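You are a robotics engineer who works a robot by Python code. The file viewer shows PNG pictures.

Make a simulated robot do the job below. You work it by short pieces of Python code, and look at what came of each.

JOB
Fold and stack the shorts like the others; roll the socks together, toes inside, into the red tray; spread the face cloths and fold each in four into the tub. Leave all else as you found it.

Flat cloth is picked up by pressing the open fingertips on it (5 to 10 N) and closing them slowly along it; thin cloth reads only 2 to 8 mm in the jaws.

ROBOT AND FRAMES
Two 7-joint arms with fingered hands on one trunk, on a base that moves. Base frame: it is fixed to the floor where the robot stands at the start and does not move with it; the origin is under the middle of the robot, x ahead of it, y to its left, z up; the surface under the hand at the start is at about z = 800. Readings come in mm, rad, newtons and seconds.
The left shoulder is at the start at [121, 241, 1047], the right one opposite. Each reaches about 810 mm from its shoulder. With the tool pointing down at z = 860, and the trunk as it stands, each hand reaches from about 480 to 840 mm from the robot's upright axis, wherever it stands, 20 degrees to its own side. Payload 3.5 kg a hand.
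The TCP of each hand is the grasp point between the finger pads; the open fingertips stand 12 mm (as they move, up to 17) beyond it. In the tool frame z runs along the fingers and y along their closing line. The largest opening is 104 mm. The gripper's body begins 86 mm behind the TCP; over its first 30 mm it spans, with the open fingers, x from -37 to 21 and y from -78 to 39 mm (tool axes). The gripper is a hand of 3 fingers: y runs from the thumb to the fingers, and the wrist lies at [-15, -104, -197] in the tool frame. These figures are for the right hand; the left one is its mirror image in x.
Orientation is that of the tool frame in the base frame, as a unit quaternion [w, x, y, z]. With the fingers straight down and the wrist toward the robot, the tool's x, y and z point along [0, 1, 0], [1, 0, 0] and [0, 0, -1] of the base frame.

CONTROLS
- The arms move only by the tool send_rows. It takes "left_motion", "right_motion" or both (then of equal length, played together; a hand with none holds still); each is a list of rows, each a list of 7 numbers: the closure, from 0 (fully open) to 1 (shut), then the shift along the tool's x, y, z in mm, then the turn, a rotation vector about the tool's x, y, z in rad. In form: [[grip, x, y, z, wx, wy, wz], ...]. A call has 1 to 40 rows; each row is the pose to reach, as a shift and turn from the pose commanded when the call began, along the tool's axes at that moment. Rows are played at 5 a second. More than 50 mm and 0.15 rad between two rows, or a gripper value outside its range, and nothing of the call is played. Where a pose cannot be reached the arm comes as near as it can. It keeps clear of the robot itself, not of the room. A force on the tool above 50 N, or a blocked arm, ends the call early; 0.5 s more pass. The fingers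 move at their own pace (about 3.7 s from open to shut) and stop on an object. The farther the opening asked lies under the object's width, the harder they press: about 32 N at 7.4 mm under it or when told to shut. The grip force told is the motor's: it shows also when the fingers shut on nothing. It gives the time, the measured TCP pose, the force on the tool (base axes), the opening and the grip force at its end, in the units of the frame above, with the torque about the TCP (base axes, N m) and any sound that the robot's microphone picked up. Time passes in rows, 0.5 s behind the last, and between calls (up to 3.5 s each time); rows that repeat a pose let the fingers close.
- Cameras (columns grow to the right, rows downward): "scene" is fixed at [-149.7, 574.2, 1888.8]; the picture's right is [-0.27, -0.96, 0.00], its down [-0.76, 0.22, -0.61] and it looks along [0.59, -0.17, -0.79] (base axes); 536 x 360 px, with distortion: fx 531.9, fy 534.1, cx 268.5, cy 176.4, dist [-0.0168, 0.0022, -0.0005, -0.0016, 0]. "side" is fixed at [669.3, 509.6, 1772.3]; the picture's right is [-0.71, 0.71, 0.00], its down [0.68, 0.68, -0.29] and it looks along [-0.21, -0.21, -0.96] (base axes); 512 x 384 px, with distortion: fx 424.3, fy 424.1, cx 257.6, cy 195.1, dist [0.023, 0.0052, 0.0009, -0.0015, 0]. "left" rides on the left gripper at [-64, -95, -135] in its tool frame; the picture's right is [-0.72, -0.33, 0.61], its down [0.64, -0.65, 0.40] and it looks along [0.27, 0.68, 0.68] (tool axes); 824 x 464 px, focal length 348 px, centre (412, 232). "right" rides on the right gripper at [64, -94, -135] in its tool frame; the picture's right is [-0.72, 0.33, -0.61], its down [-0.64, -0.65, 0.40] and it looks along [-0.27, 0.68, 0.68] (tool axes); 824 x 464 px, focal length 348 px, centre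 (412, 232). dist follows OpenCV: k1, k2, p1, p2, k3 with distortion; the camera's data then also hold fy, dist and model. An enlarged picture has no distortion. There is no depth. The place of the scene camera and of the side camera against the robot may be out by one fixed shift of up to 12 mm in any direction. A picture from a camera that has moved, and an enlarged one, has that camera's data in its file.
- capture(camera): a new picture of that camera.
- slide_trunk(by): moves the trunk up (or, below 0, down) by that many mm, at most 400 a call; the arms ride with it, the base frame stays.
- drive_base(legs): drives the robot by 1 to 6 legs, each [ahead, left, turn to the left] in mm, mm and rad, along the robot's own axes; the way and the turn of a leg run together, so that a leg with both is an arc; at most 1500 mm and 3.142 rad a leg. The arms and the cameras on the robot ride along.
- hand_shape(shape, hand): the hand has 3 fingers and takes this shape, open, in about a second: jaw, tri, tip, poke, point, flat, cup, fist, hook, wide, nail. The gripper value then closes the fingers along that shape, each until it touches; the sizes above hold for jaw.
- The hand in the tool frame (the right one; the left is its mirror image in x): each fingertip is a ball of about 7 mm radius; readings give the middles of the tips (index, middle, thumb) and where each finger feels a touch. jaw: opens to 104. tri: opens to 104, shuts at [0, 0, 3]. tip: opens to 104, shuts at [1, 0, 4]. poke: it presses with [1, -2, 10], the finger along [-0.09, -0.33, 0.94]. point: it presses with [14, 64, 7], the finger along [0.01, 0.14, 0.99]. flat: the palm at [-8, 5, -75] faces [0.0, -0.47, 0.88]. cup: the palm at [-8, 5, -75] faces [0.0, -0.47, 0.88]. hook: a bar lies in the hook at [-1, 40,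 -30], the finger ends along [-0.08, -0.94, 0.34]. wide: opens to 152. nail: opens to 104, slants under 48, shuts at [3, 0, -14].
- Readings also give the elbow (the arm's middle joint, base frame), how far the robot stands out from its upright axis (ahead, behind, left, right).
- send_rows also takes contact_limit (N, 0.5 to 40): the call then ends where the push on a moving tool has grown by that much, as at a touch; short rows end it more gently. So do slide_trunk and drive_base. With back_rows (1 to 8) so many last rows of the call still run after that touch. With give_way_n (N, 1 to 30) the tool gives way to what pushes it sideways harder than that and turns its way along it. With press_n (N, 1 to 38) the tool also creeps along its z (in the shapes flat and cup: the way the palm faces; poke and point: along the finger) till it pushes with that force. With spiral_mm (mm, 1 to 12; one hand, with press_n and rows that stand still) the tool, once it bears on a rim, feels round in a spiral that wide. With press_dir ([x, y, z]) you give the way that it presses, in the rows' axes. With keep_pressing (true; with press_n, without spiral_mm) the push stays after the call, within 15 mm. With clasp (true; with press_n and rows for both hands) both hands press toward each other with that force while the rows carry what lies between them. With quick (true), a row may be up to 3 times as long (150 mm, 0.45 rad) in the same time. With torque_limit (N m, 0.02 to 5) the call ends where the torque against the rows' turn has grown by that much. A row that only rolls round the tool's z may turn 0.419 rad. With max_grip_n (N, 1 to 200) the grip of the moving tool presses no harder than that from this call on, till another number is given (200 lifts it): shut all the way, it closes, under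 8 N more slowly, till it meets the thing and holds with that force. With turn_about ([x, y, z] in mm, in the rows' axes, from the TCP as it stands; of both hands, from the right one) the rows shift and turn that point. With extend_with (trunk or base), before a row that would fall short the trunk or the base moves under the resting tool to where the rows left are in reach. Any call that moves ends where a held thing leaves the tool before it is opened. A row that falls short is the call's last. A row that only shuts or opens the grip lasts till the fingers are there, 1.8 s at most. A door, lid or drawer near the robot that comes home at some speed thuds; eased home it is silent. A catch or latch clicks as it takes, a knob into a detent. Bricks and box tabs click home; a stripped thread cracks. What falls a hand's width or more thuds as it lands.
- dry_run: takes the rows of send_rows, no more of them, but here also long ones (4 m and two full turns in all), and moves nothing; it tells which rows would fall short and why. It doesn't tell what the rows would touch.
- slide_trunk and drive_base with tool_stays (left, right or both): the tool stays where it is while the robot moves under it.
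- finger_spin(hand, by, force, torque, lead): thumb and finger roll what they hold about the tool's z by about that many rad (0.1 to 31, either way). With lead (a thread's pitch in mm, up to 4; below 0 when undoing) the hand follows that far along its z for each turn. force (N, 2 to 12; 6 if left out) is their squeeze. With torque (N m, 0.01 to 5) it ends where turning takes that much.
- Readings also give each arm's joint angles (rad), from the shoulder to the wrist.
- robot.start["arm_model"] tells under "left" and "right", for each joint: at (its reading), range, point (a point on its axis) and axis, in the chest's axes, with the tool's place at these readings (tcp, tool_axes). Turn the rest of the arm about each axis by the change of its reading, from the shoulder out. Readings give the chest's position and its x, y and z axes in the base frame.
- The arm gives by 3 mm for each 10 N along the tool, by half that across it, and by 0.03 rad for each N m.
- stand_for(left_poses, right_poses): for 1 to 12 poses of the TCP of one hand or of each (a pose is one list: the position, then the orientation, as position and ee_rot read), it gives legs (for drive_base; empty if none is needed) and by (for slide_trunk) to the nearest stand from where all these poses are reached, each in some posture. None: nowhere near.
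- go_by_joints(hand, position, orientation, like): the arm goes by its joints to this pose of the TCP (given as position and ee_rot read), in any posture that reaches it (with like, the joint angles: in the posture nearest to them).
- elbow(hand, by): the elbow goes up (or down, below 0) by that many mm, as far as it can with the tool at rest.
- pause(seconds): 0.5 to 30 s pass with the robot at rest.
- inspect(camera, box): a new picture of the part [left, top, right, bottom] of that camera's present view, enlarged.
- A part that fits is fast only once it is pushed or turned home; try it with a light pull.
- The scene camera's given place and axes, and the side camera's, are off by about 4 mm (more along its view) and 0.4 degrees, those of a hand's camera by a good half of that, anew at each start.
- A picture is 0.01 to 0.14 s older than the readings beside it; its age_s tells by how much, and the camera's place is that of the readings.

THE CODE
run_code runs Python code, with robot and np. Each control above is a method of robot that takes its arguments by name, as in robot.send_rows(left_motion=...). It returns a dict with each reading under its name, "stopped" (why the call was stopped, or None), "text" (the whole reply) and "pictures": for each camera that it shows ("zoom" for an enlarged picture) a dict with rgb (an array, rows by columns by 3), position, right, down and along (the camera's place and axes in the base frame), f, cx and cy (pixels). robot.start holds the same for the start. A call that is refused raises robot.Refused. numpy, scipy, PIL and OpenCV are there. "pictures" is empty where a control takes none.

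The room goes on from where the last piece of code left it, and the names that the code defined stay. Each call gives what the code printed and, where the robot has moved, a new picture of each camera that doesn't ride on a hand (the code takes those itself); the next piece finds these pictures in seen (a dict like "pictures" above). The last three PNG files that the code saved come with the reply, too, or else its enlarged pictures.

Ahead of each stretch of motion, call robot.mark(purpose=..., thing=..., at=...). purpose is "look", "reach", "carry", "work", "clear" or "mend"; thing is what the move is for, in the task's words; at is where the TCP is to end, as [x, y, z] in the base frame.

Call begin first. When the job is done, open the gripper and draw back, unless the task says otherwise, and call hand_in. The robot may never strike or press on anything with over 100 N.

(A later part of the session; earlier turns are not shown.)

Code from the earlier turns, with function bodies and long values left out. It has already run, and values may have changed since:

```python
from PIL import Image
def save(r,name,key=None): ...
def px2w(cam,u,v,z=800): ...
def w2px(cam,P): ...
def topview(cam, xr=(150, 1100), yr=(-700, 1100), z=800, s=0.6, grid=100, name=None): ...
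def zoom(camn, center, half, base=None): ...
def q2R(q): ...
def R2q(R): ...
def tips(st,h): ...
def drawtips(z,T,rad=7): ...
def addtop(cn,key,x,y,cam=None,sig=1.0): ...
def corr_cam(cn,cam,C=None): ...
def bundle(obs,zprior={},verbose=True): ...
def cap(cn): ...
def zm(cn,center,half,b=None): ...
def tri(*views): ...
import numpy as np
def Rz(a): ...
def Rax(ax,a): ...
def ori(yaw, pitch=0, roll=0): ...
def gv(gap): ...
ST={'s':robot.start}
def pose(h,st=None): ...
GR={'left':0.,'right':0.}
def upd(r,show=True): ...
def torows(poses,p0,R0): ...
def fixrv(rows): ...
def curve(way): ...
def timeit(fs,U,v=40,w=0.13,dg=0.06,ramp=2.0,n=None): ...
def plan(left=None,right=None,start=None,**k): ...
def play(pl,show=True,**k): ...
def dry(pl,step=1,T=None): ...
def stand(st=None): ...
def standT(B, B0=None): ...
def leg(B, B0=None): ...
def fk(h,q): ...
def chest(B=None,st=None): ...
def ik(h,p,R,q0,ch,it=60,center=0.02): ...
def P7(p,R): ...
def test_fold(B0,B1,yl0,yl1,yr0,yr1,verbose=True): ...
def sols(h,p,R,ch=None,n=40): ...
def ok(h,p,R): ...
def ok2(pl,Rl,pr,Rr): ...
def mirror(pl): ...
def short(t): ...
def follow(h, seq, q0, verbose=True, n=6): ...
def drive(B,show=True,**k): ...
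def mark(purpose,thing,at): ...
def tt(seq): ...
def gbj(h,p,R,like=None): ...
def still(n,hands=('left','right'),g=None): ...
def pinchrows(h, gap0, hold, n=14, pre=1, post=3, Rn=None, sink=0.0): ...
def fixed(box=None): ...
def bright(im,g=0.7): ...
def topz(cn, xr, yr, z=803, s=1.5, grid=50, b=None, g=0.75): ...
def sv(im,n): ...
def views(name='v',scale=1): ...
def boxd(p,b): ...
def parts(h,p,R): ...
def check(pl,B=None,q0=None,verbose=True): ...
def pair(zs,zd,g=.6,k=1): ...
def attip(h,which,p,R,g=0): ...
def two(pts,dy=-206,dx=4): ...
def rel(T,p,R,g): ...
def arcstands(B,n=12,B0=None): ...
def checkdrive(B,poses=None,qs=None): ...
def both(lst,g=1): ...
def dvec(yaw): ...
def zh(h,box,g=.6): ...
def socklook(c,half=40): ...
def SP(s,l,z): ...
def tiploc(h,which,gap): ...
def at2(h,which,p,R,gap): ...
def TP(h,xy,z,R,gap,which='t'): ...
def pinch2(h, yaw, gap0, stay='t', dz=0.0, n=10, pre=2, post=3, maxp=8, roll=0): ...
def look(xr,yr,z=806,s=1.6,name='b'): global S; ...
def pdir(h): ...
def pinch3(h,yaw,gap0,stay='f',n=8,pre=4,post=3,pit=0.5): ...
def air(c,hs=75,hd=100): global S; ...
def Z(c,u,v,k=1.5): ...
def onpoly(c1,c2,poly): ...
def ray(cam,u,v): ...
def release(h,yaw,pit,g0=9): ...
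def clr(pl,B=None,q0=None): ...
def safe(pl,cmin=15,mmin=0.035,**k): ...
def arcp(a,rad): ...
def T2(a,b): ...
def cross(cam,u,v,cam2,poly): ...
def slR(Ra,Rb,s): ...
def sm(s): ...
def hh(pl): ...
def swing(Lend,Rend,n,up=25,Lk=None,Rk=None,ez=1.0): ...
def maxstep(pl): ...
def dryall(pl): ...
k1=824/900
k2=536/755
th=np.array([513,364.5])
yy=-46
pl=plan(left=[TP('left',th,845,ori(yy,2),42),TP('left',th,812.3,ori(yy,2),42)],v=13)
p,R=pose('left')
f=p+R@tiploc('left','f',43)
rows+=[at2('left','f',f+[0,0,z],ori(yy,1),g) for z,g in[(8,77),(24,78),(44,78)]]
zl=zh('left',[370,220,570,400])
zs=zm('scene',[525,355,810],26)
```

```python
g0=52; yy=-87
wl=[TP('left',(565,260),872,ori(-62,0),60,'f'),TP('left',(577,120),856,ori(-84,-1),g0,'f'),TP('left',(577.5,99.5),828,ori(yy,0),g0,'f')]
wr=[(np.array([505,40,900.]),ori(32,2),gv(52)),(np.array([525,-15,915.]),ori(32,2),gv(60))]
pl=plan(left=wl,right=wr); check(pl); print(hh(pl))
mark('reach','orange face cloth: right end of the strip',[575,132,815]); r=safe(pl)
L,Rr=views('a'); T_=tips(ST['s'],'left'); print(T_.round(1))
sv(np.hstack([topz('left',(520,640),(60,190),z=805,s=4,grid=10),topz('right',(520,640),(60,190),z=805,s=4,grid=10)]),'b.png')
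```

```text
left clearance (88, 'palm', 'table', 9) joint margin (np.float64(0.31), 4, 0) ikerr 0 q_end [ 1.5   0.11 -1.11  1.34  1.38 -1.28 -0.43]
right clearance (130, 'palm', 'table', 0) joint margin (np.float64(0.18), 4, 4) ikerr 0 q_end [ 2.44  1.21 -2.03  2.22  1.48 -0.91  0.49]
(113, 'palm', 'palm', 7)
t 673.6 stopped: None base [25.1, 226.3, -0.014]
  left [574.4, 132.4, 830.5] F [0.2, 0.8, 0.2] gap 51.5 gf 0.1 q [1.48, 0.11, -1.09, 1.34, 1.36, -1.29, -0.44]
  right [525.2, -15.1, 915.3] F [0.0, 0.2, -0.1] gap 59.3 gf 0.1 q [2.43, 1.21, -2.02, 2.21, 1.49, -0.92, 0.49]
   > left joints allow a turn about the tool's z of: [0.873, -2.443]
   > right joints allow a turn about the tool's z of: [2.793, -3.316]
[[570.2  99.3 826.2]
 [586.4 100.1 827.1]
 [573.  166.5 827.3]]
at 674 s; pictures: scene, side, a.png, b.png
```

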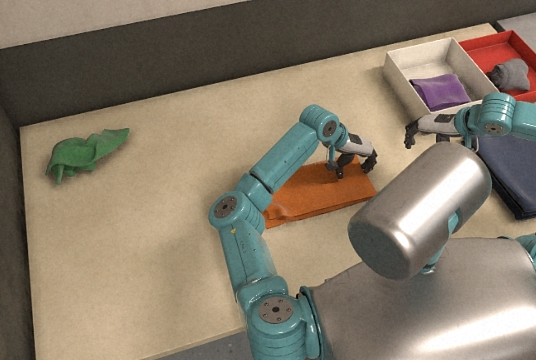

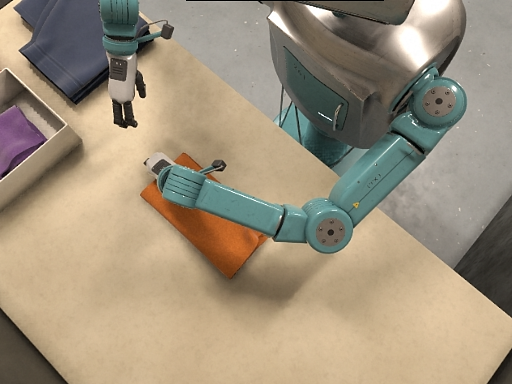

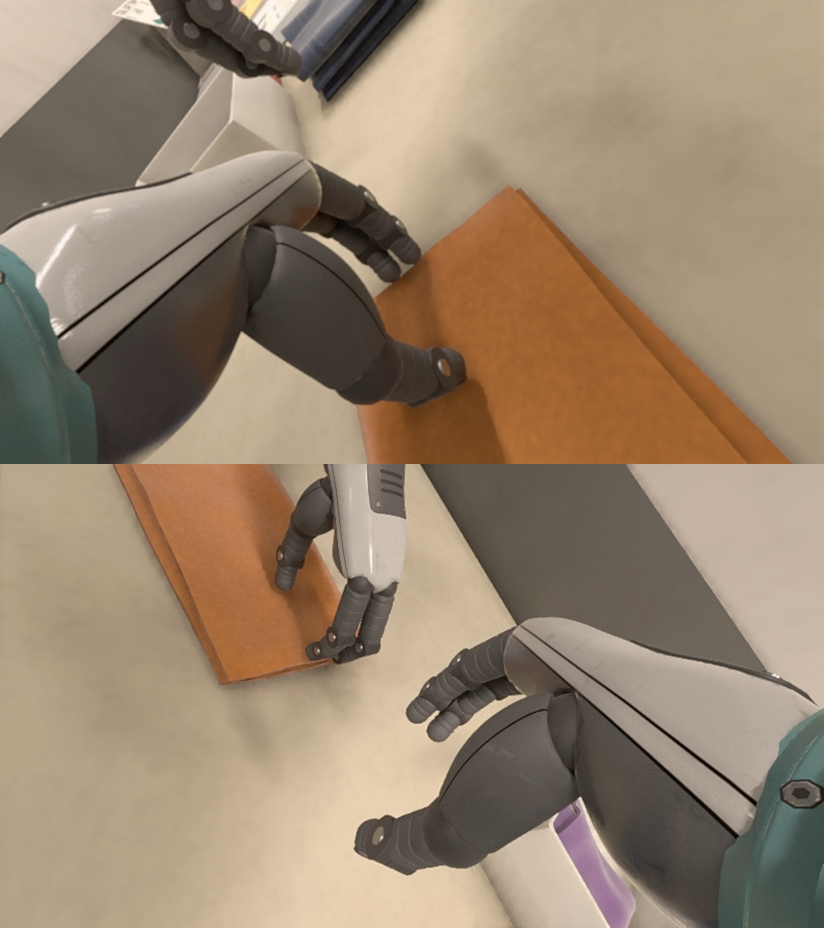

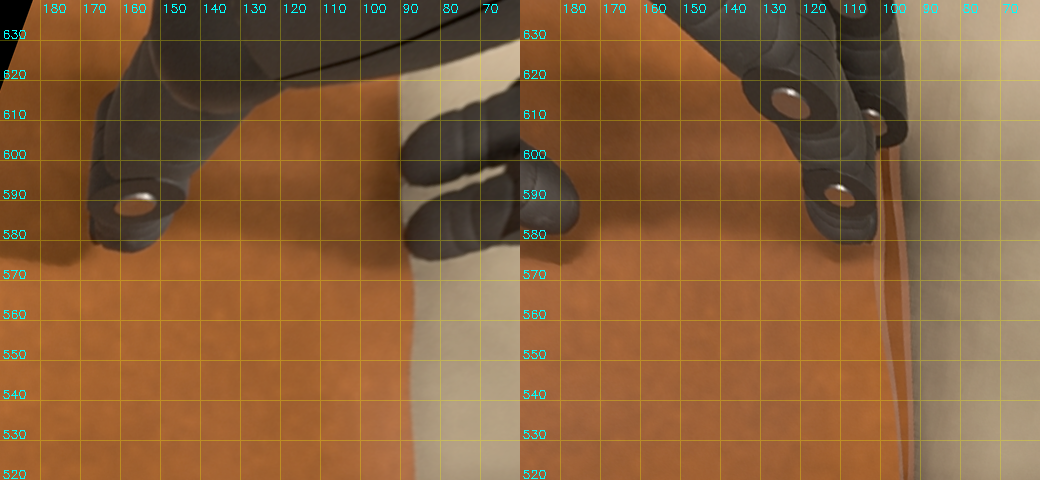

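```python
pl=plan(left=[TP('left',(577.5,100),817,ori(yy,-0.2),52,'f')]); r=safe(pl,show=False)
mark('reach','orange face cloth: pinch both layers',[574,158,815])
pl={'left':pinch2('left',yy,52,'t',dz=-1.0,n=10,pre=4,post=2,maxp=3)}
r=play(pl,press_n=7,press_dir=pdir('left'),max_grip_n=15)
print(tips(ST['s'],'left').round(1))
zl=zh('left',[300,180,620,400]); zr=zh('right',[150,0,450,230]); sv(pair(zl,zr,k=1.0),'b.png')
```

```text
t 677.7 stopped: None base [25.1, 226.3, -0.014]
  left [572.4, 154.6, 817.4] F [0.8, -2.2, 7.5] gap 15.4 gf 15.0 q [1.45, 0.17, -1.09, 1.4, 1.36, -1.29, -0.44]
  right [525.3, -15.1, 915.5] F [0.0, 0.0, -0.6] gap 59.3 gf 0.0 q [2.43, 1.21, -2.02, 2.21, 1.49, -0.92, 0.49]
   > left joints allow a turn about the tool's z of: [0.873, -2.793]
[[566.6 141.4 813.2]
 [583.7 141.2 813.6]
 [570.6 164.7 816.8]]
at 678 s; pictures: scene, side, b.png
```

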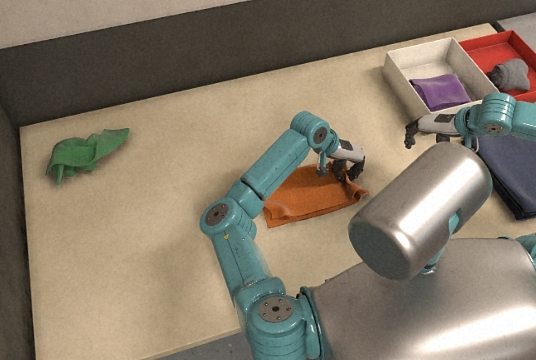

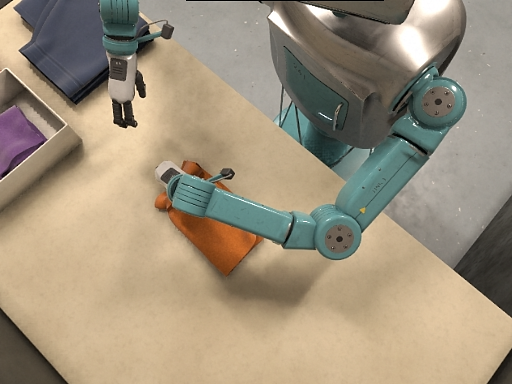

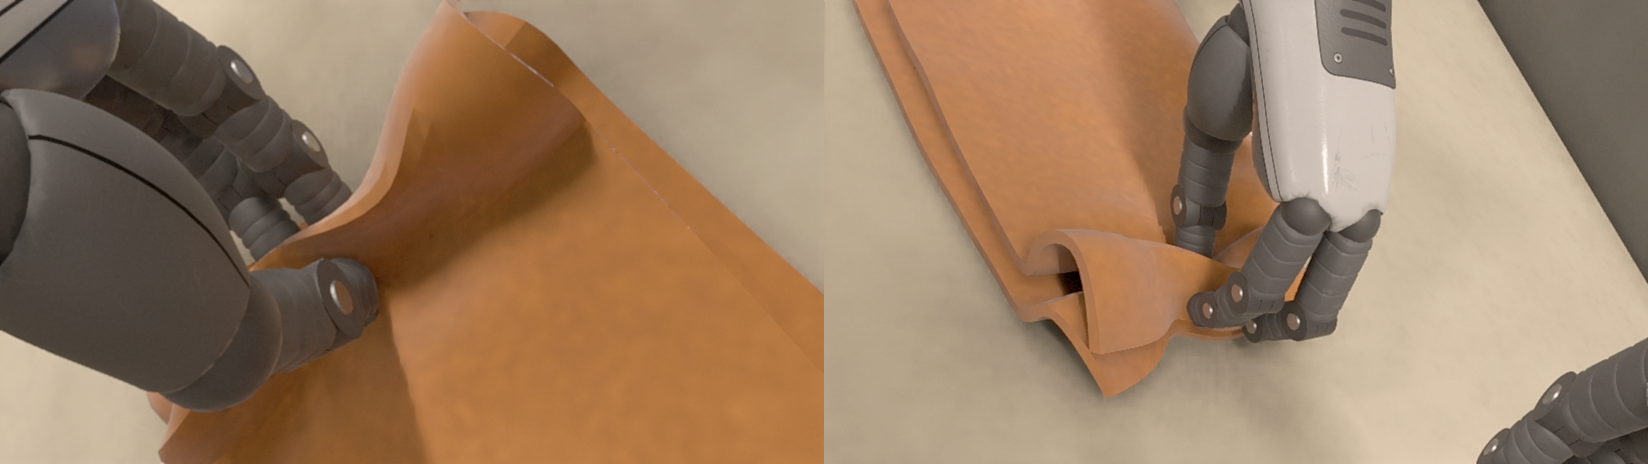

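```python
look((440,720),(60,440),z=806,s=1.9,name='c')
```

```text
at 678 s; pictures: c.png
```

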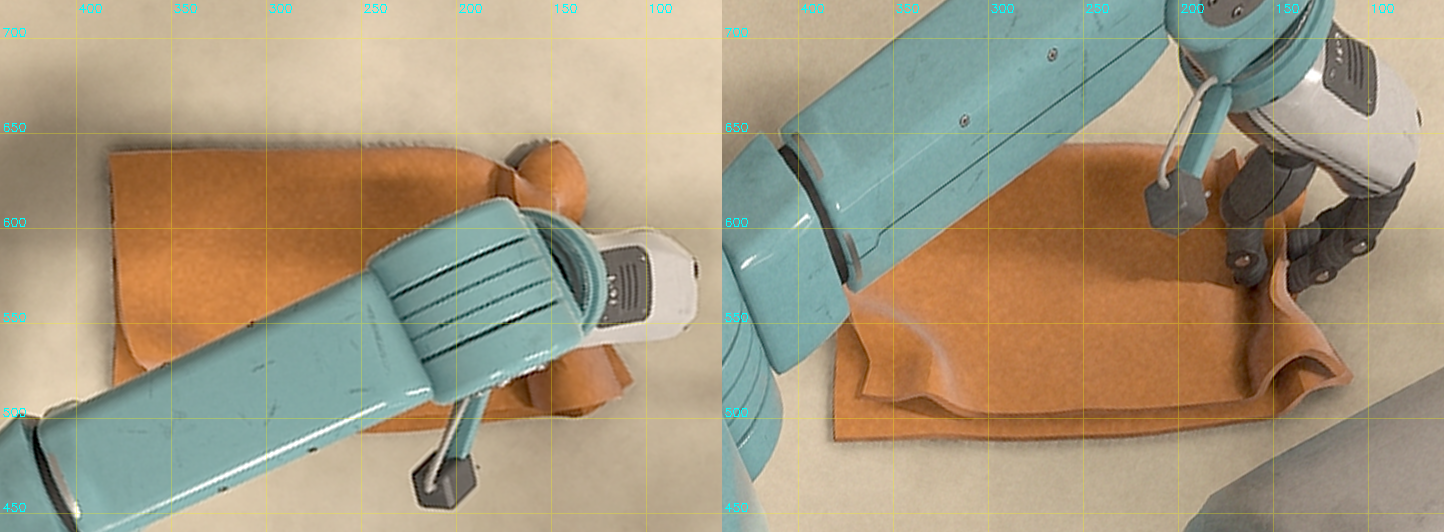

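```python
way=[(np.array(p,float),ori(y_,pt),1.0) for p,y_,pt in[((572,159,838),-87,2),((570,188,865),-87,8),((567,240,879),-88,20),((564,290,865),-89,32),((563,316,836),-89,39)]]
pl=plan(left=way,v=16); p,R,_=pl['left'][-1]; t=p+R@tiploc('left','t',13)
pl['left']+=[at2('left','t',t+[0,b,z],ori(-89,pt),g) for g,b,z,pt in[(20,0,0,39),(28,1,0,39),(36,3,1,38),(44,5,2,36),(52,7,3,33),(60,9,4,30),(66,10,5,26)]]
check(pl); mark('work','orange face cloth: second fold',way[-1][0]); r=safe(pl)
print(tips(ST['s'],'left').round(1))
look((440,700),(140,460),z=808,s=2.2,name='c'); L,Rr,zs,zd=air([565,315,820],hs=50,hd=70)
```

```text
left clearance (3, 'elbow', 'table', 15) joint margin (np.float64(0.58), 2, 0) ikerr 0 q_end [ 1.1   0.64 -0.68  1.66  1.82 -1.21 -0.9 ]
left clearance (3, 'elbow', 'table', 15) joint margin (np.float64(0.58), 2, 0) ikerr 0 q_end [ 1.1   0.64 -0.68  1.66  1.82 -1.21 -0.9 ]
Traceback (most recent call last):
  File "code244", line 4, in <module>
    check(pl); mark('work','orange face cloth: second fold',way[-1][0]); r=safe(pl)
                                                                           ~~~~^^^^
  File "code139", line 15, in safe
    check(pl); raise RuntimeError('path not clear: nothing moved')
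               ^^^^^^^^^^^^^^^^^^^^^^^^^^^^^^^^^^^^^^^^^^^^^^^^^^^
RuntimeError: path not clear: nothing moved
at 678 s; pictures: none, as the robot has not moved
```

```python
way=[(np.array(p,float),ori(y_,pt),1.0) for p,y_,pt in[((572,159,838),-87,2),((570,188,865),-87,7),((567,240,879),-88,16),((564,290,865),-89,25),((563,316,836),-90,30)]]
pl=plan(left=way,v=16); p,R,_=pl['left'][-1]; t=p+R@tiploc('left','t',13)
pl['left']+=[at2('left','t',t+[0,b,z],ori(-90,pt),g) for g,b,z,pt in[(20,0,0,30),(28,1,0,30),(36,3,1,30),(44,5,2,29),(52,7,3,28),(60,9,4,26),(66,10,5,24)]]
check(pl); mark('work','orange face cloth: second fold',way[-1][0]); r=safe(pl)
print(tips(ST['s'],'left').round(1),ST['s']['left_elbow'])
look((440,700),(140,460),z=808,s=2.2,name='c'); L,Rr,zs,zd=air([565,315,820],hs=50,hd=70)
```

```text
left clearance (22, 'elbow', 'table', 15) joint margin (np.float64(0.58), 2, 0) ikerr 0 q_end [ 1.13  0.63 -0.7   1.65  1.81 -1.24 -0.89]
t 682.9 stopped: None base [25.1, 226.3, -0.014]
  left [564.2, 302.8, 847.7] F [0.7, 1.4, -0.3] gap 63.2 gf 0.2 q [1.13, 0.63, -0.7, 1.64, 1.8, -1.25, -0.89]
  right [525.7, -14.9, 915.3] F [0.2, 0.0, -0.3] gap 59.3 gf 0.1 q [2.43, 1.21, -2.02, 2.21, 1.49, -0.92, 0.49]
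   > left joints allow a turn about the tool's z of: [2.269, -3.316]
[[557.9 265.3 859.1]
 [575.3 265.3 859.1]
 [564.3 339.2 829.2]] [355.0, 620.0, 900.0]
at 683 s; pictures: scene, side, c.png, a.png, b.png
```

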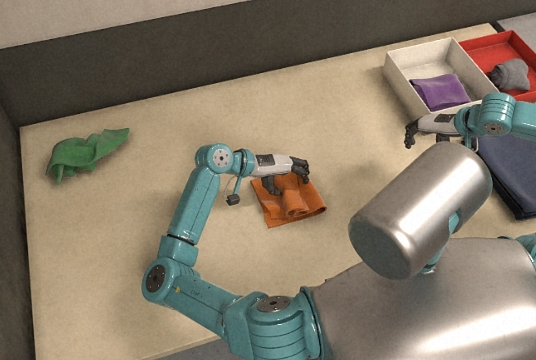

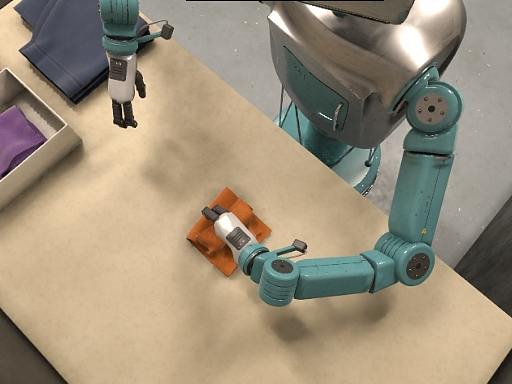

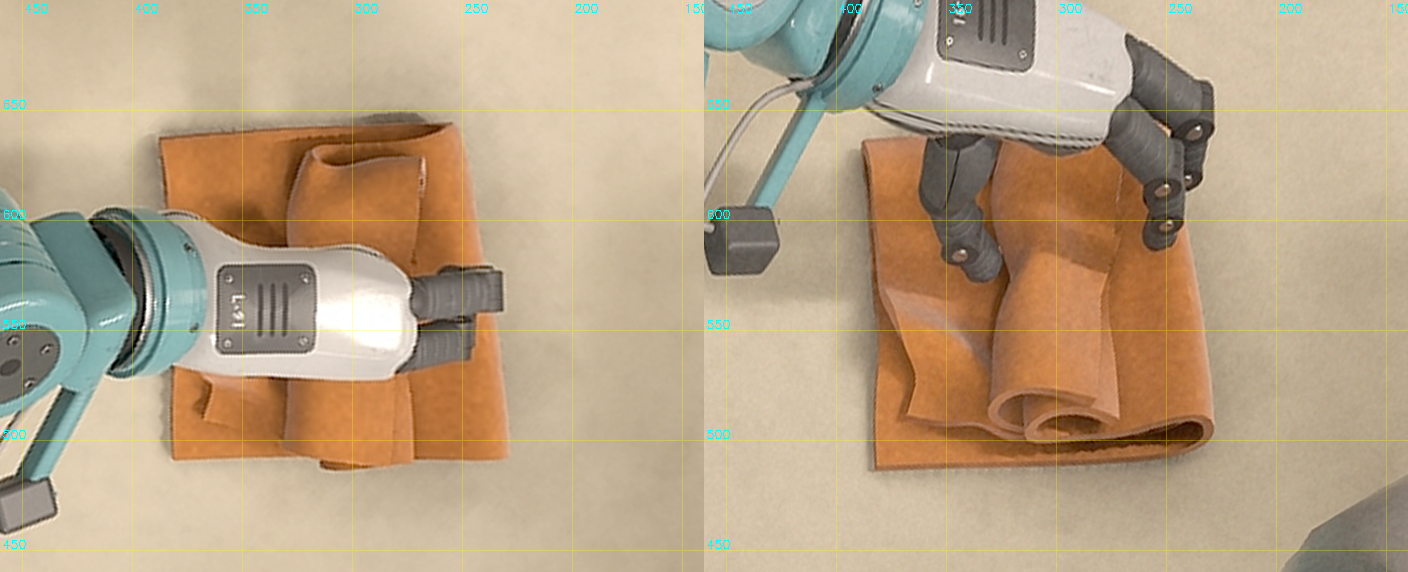

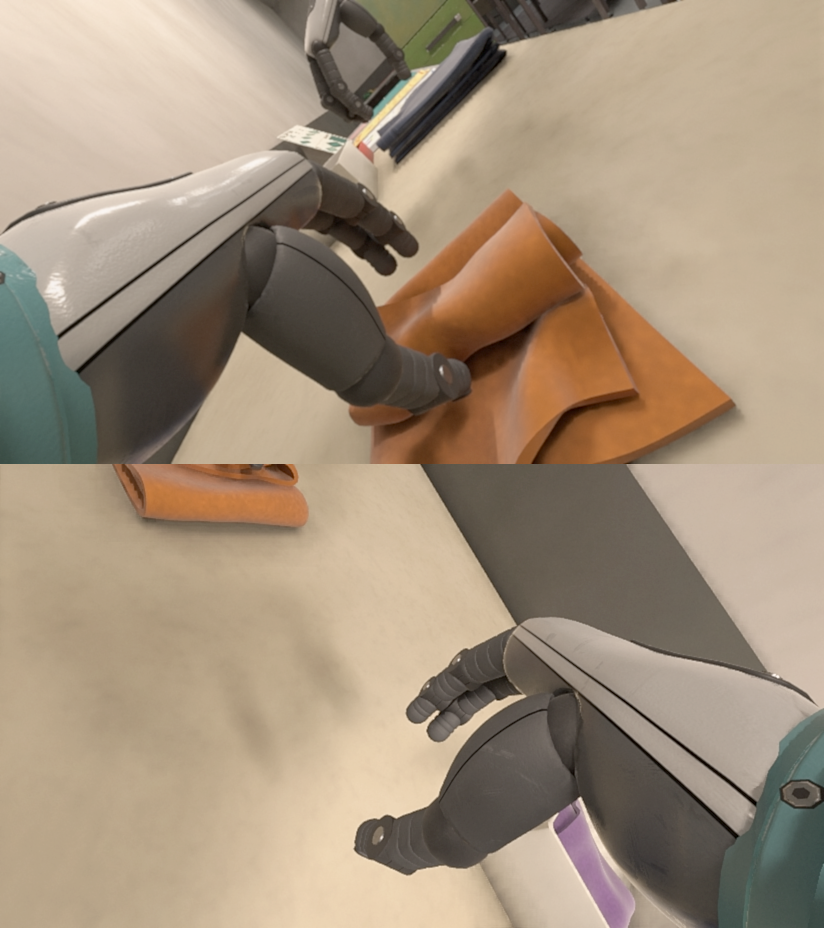

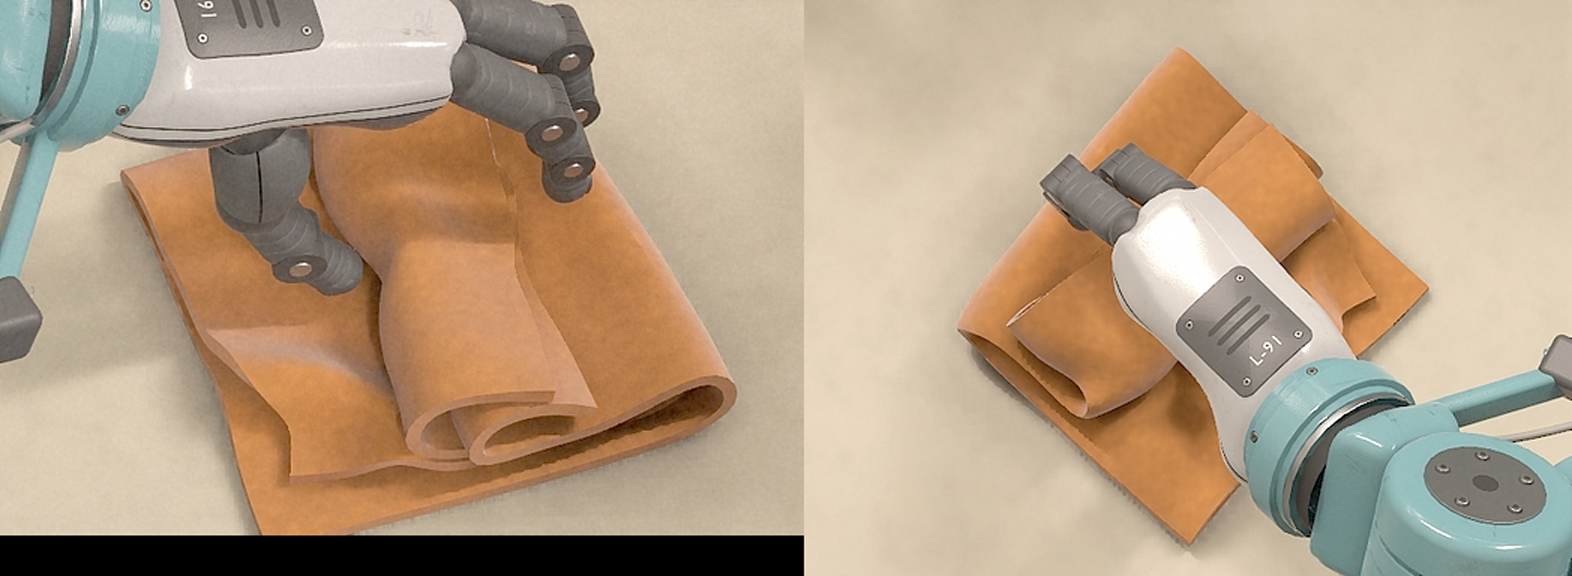

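```python
zr=zh('right',[100,0,330,90]); z2=zm('scene',[565,285,825],34)
sv(np.vstack([np.array(Image.fromarray(bright(zr['rgb'],.7)).resize((1100,620))),np.array(Image.fromarray(bright(z2['rgb'],.7)).resize((1100,733)))]),'b.png')
print('near corner inner',tri(Z(zs,598,407),Z(zd,1251,111)),'outer',tri(Z(zs,555,393),Z(zd,1272,124)))
print('far end',px2w(zd,*Z(zd,1010,322)[1:],835), px2w(zd,*Z(zd,1010,322)[1:],845))
```

```text
near corner inner (array([494.2, 278.1, 832.1]), [0.7, 0.7]) outer (array([494.3, 291.9, 845.2]), [0.3, 0.3])
far end [627.26699152 274.57862902 835.        ] [627.6263042  277.03707116 845.        ]
at 683 s; pictures: b.png
```

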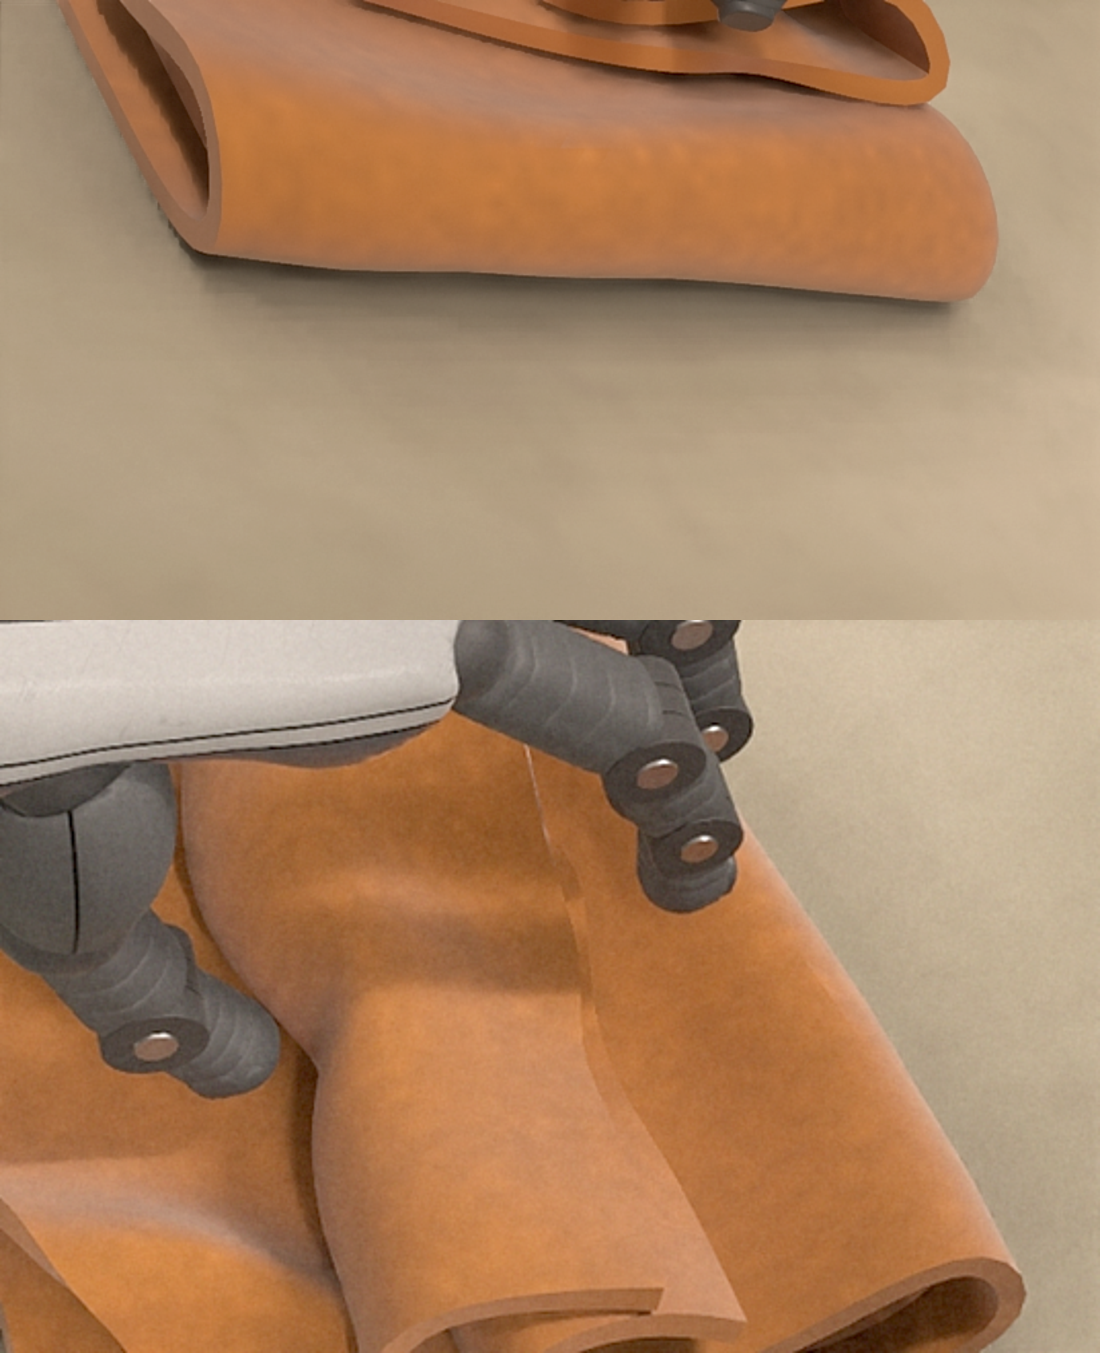

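```python
way=[TP('left',(566,263),842,ori(-90,9),68,'f'),TP('left',(566,263),827,ori(-90,-3),70,'f'),TP('left',(566,264),820.5,ori(-90,-8),70,'f')]
pl=plan(left=way,v=11); mark('work','orange face cloth: open the doubled end',way[-1][0]); r=safe(pl)
print(tips(ST['s'],'left').round(1))
zr=zh('right',[100,0,330,90]); z2=zm('scene',[565,295,825],40)
sv(np.vstack([np.array(Image.fromarray(bright(zr['rgb'],.7)).resize((1100,620)))[:350],np.array(Image.fromarray(bright(z2['rgb'],.7)).resize((1100,733)))]),'b.png'); L=cap('left'); sv(bright(L['rgb']),'a.png')
```

```text
t 684.8 stopped: None base [25.1, 226.3, -0.014]
  left [563.6, 304.7, 831.8] F [0.5, 0.2, 3.6] gap 70.8 gf 0.1 q [1.41, 0.5, -0.98, 1.63, 1.47, -1.52, -0.57]
  right [525.5, -14.9, 915.3] F [0.0, -0.1, -0.4] gap 59.3 gf 0.0 q [2.43, 1.21, -2.02, 2.21, 1.49, -0.92, 0.49]
   > left joints allow a turn about the tool's z of: [2.269, -3.665]
[[557.7 263.6 822.3]
 [574.6 264.1 821.9]
 [563.9 347.9 834.8]]
at 685 s; pictures: scene, side, b.png, a.png
```

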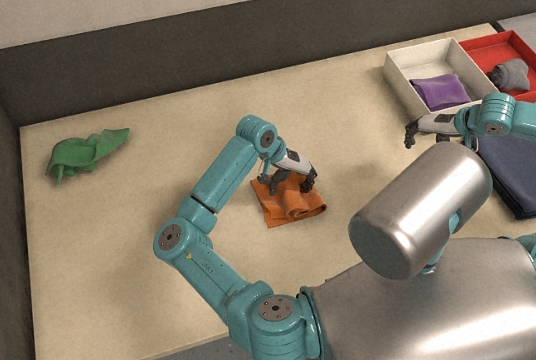

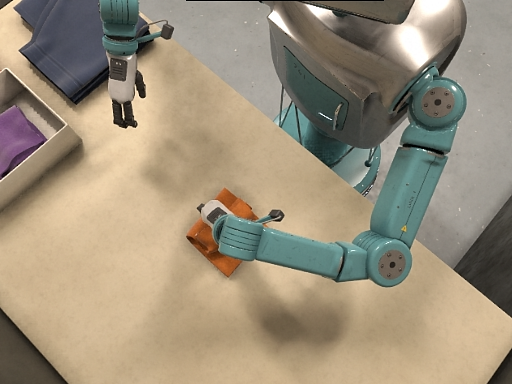

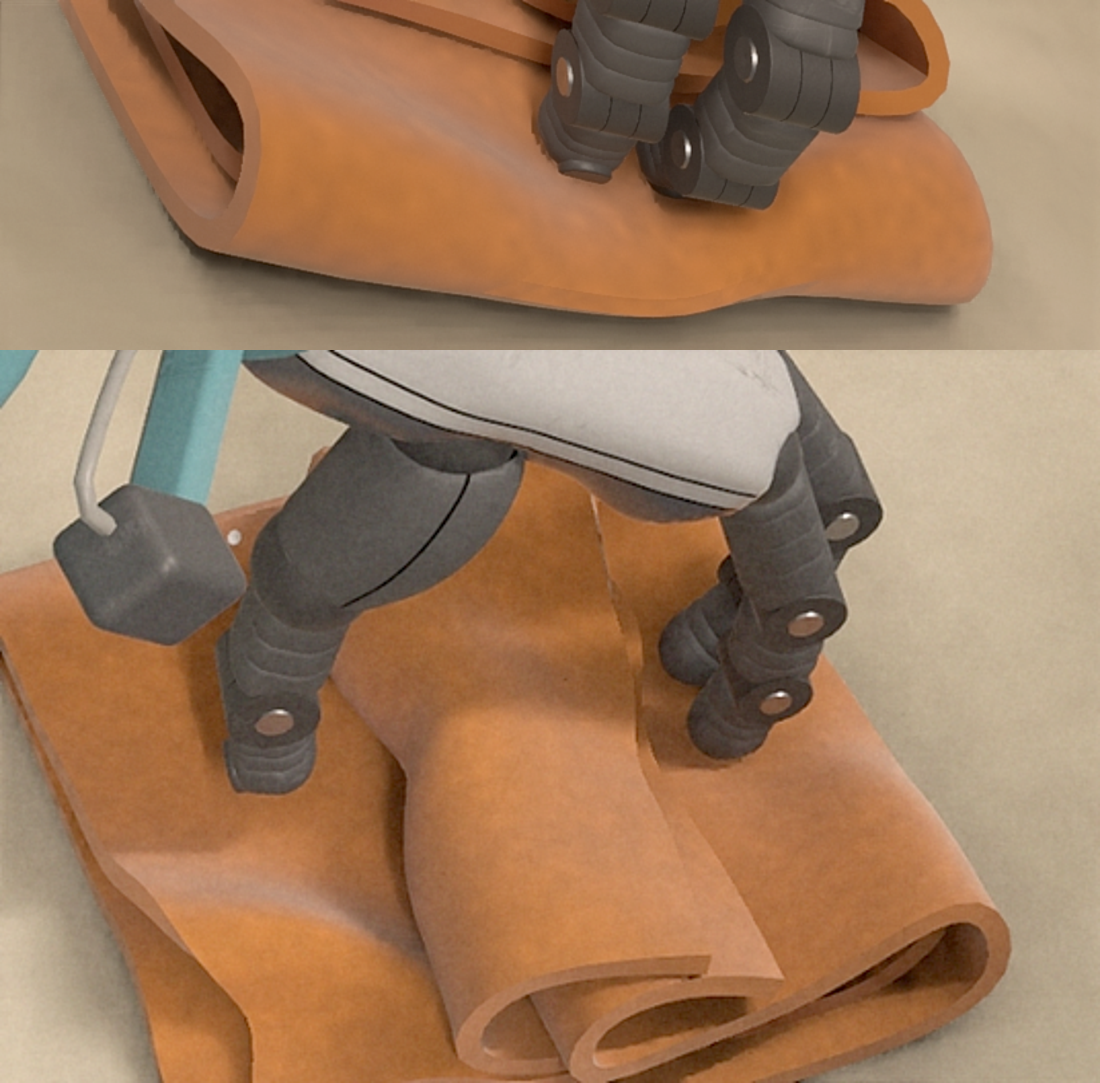

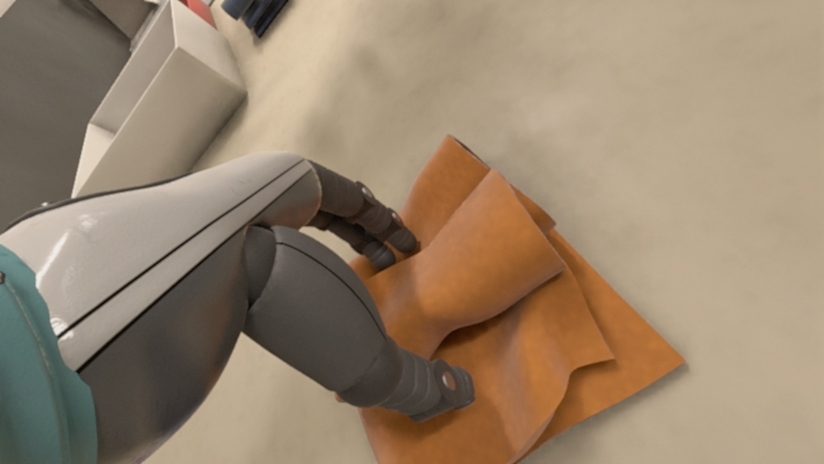

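```python
Rp=ori(88,-3)
way=[(np.array([512,90,900.]),ori(55,0),gv(60)),TP('right',(511,238),862,Rp,60,'f'),TP('right',(511,246),821,Rp,60,'f')]
pl=plan(right=way,v=22); check(pl); print(hh({'left':[pose('left')+(0,)]*len(pl['right']),'right':pl['right']}))
for p,R,g in pl['right'][-5:]: print((p+R@tiploc('right','f',60)).round(0),end=' ')
mark('work','orange face cloth: pin the fold',way[-1][0]); r=safe(pl); print(tips(ST['s'],'right').round(1))
L,Rr=views('a')
```

```text
right clearance (84, 'palm', 'table', 14) joint margin (np.float64(0.3), 4, 0) ikerr 0 q_end [ 2.03  0.47 -1.87  1.81  1.87 -0.76 -0.35]
(46, 'palm', 'palm', 13)
[516. 226. 870.] [511. 238. 862.] [511. 244. 842.] [511. 246. 826.] [511. 246. 821.] t 688.3 stopped: None base [25.1, 226.3, -0.014]
  left [563.2, 304.6, 831.5] F [-0.4, 0.2, 3.2] gap 70.6 gf 0.0 q [1.42, 0.5, -0.98, 1.64, 1.47, -1.52, -0.57]
  right [507.0, 209.8, 826.8] F [0.4, 0.1, 2.1] gap 59.6 gf 0.1 q [2.03, 0.48, -1.86, 1.82, 1.86, -0.76, -0.34]
   > right joints allow a turn about the tool's z of: [3.142, -2.094]
[[502.1 246.8 821.3]
 [519.4 245.6 821.3]
 [505.5 172.1 825.3]]
at 688 s; pictures: scene, side, a.png
```

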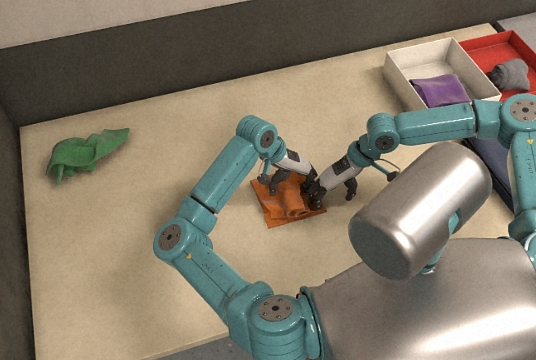

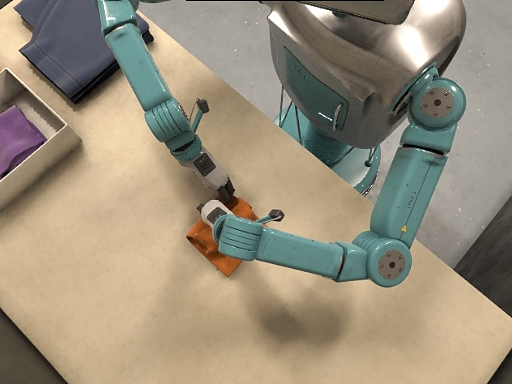

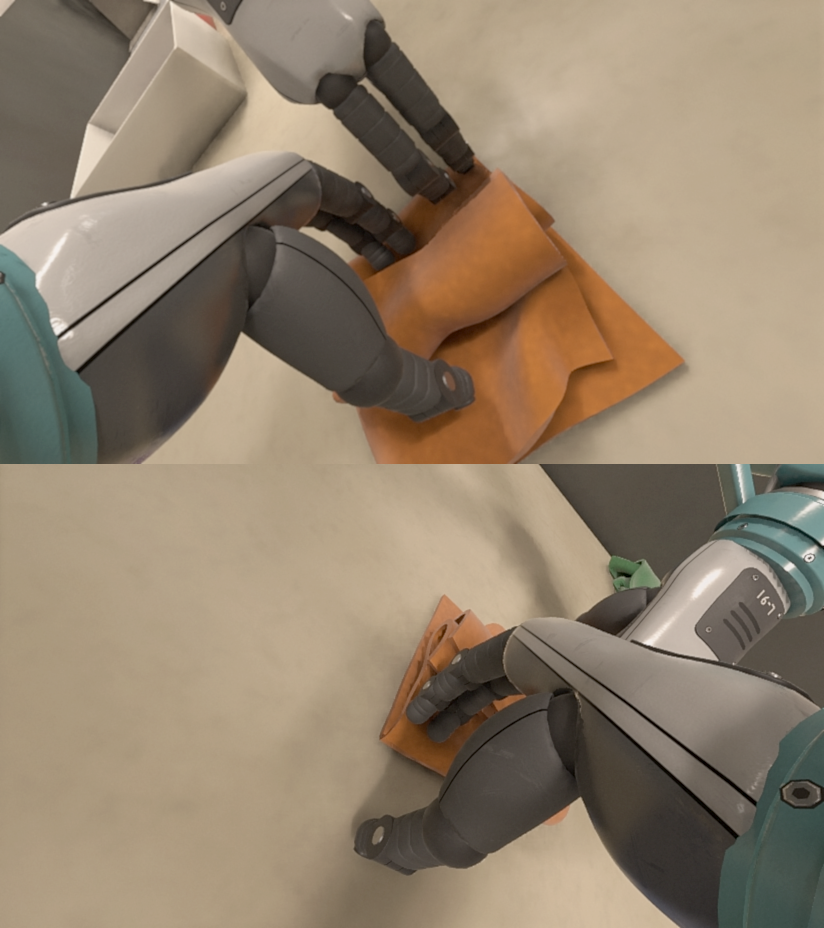

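```python
Rs=ori(-90,-10)
way=[TP('left',(566,268),825.5,Rs,70,'f'),TP('left',(566,292),825,Rs,70,'f'),TP('left',(566,315),829,Rs,70,'f'),TP('left',(566,338),837,Rs,70,'f'),TP('left',(566,358),838,Rs,70,'f')]
pl=plan(left=way,v=10); pr,Rr_=pose('right'); pl['right']=[(pr+[0,0,-2.2],Rr_,GR['right'])]*(len(pl['left'])+1); pl['left']=[pose('left')+(GR['left'],)]+pl['left']
mark('work','orange face cloth: roll the flap over',way[-1][0]); r=safe(pl); print(tips(ST['s'],'left').round(1))
L,Rr,zs,zd=air([565,325,820],hs=50,hd=70)
```

```text
t 692.0 stopped: None base [25.1, 226.3, -0.014]
  left [564.2, 398.5, 847.5] F [0.3, 0.8, 0.0] gap 70.6 gf 0.0 q [1.42, 0.71, -0.92, 1.68, 1.58, -1.59, -0.7]
  right [507.1, 210.2, 825.0] F [0.8, 0.4, 3.8] gap 60.0 gf 0.1 q [2.02, 0.48, -1.87, 1.82, 1.86, -0.75, -0.34]
   > left joints allow a turn about the tool's z of: [2.443, -3.665]
   > right joints allow a turn about the tool's z of: [3.142, -2.618]
[[558.6 357.8 836.5]
 [575.5 358.3 836.1]
 [565.1 441.2 852.2]]
at 692 s; pictures: scene, side, a.png, b.png
```

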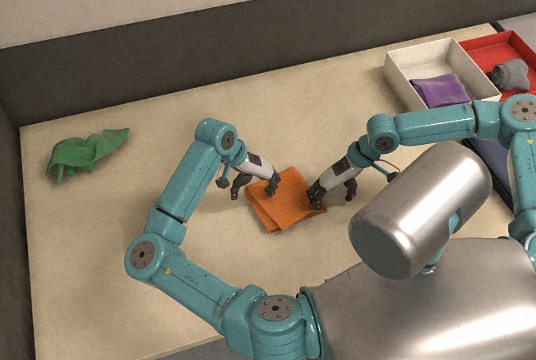

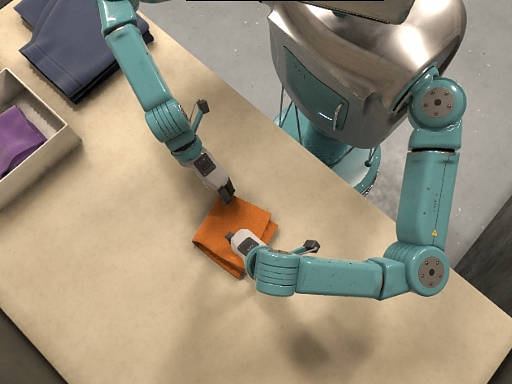

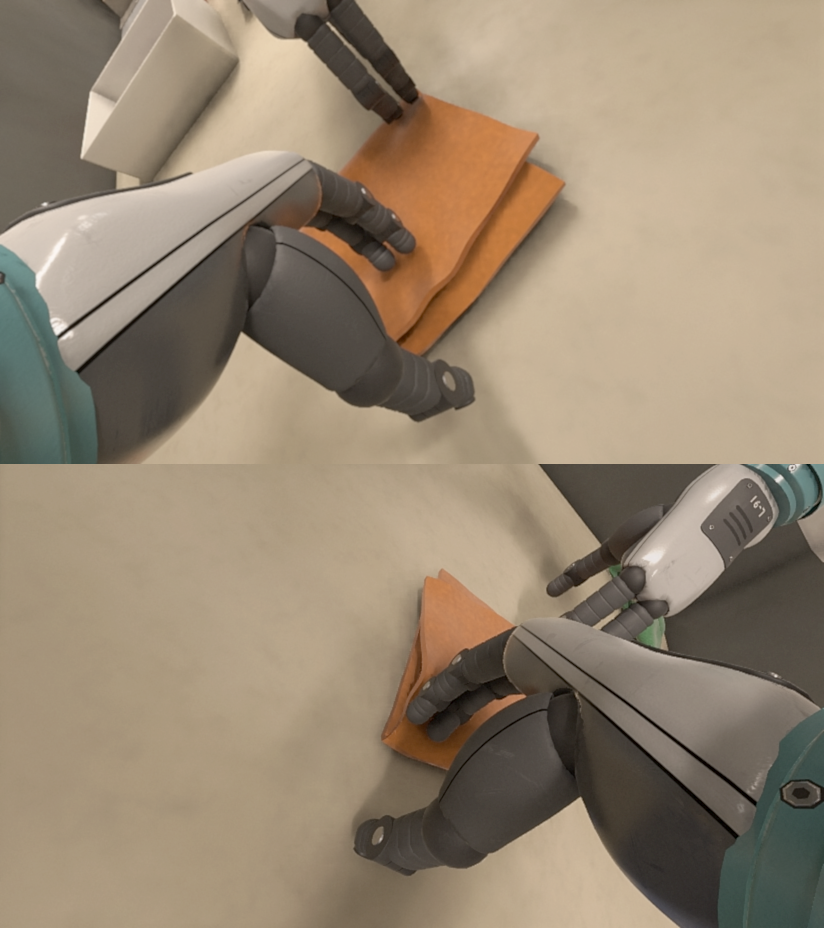

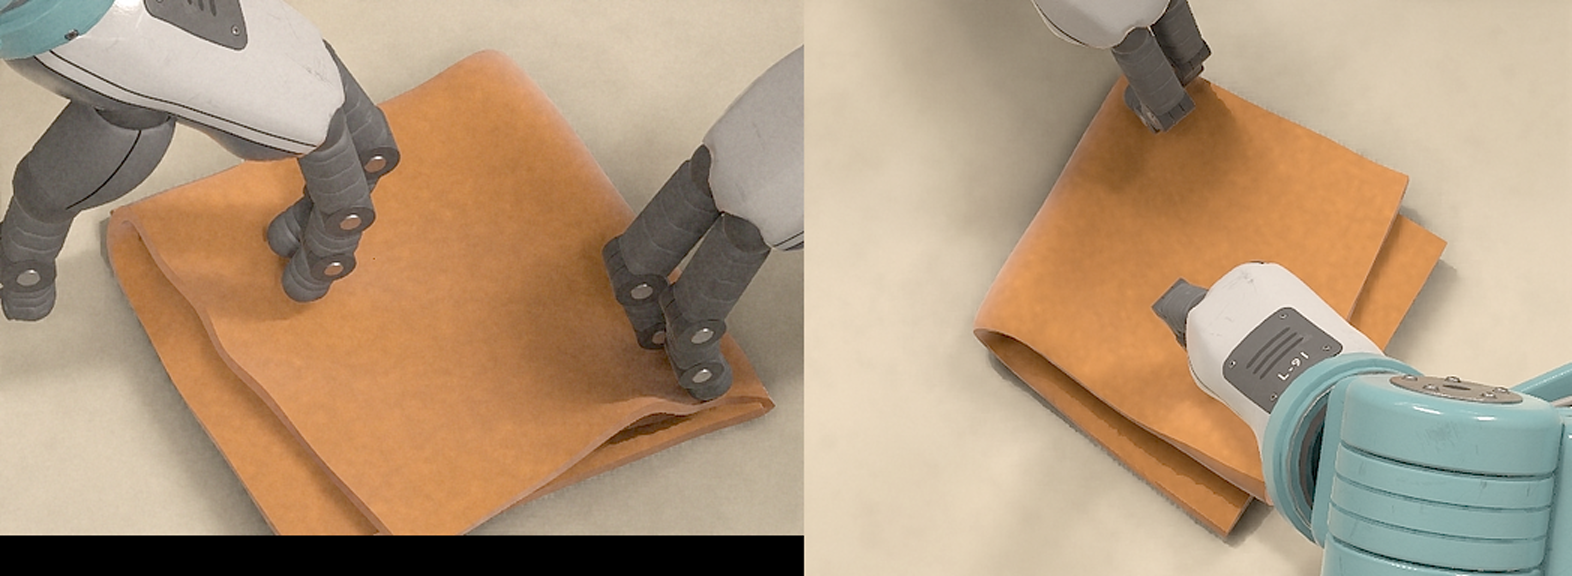

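```python
look((430,690),(160,460),z=815,s=2.4,name='c')
for nm,a,b in [('L4',(538,136),(1408,177)),('L3',(564,184),(1446,243))]: print(nm,tri((L,)+a,Z(zd,*b)))
print('far bottom',tri(Z(zs,111,211),Z(zd,1229,541)))
```

```text
L4 (array([466.3, 354.3, 823.6]), [0.2, 0.2])
L3 (array([474.6, 385. , 820.6]), [0.1, 0.1])
far bottom (array([623.8, 406. , 804.2]), [1.5, 1.5])
at 692 s; pictures: c.png
```

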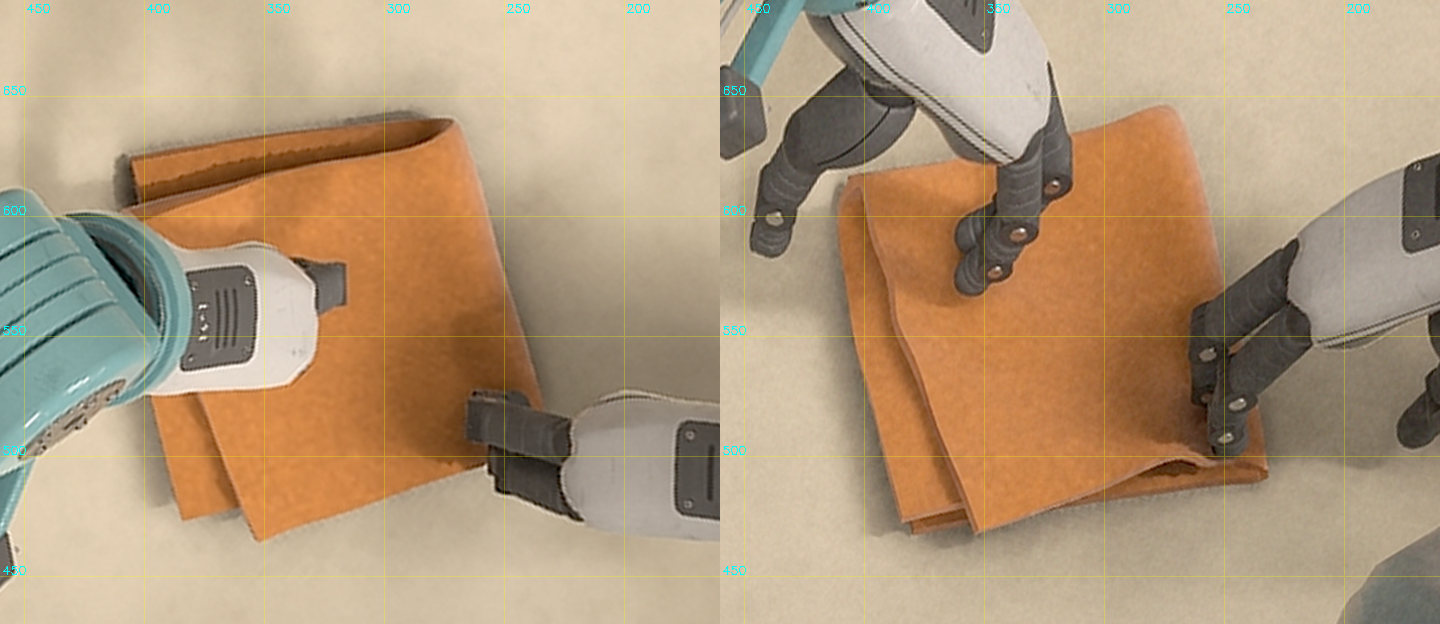

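```python
Cc=np.array([552,323.]); Rg=ori(10,0.5)
wl=[(np.array([563,392,872.]),ori(-80,-5),gv(76)),(np.array([557,355,882.]),ori(-35,0),gv(88)),(np.array([552,325,868.]),ori(6,0.5),gv(92)),(np.array([552,323,842.]),Rg,gv(92))]
pr,Rr_=pose('right')
wr=[(pr+[0,-4,28],ori(86,-2),gv(60)),(np.array([505,120,905.]),ori(62,0),gv(60)),(np.array([510,10,950.]),ori(36,2),gv(60)),(np.array([510,-15,968.]),ori(32,2),gv(60))]
pl=plan(left=wl,right=wr); check(pl); print(hh(pl),len(pl['left']))
mark('reach','orange face cloth: pinch the folded packet',[552,323,826]); r=safe(pl); print(tips(ST['s'],'left').round(1))
look((430,690),(180,460),z=815,s=2.4,name='c'); L,Rr=views('a')
```

```text
left clearance (75, 'elbow', 'table', 15) joint margin (np.float64(0.05), 6, 14) ikerr 0 q_end [ 1.38  0.49 -1.11  2.14  0.61 -1.95  1.41]
right clearance (86, 'palm', 'table', 0) joint margin (np.float64(0.28), 4, 13) ikerr 0 q_end [ 2.57  1.22 -1.98  2.22  1.64 -1.03  0.46]
(133, 'palm', 'palm', 0) 16
t 695.7 stopped: None base [25.1, 226.3, -0.014]
  left [552.3, 323.0, 841.3] F [0.3, 0.6, 0.0] gap 92.0 gf 0.1 q [1.53, 0.55, -1.27, 2.14, 0.72, -1.86, 1.53]
  right [511.2, -15.1, 967.9] F [0.1, 0.5, -0.3] gap 60.5 gf 0.0 q [2.55, 1.22, -1.94, 2.21, 1.65, -1.04, 0.46]
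   > left joints allow a turn about the tool's z of: [4.189, -1.571]
   > right joints allow a turn about the tool's z of: [2.793, -3.316]
[[605.9 326.7 838.1]
 [601.9 343.4 837.9]
 [499.4 314.3 837.9]]
at 696 s; pictures: scene, side, c.png, a.png
```

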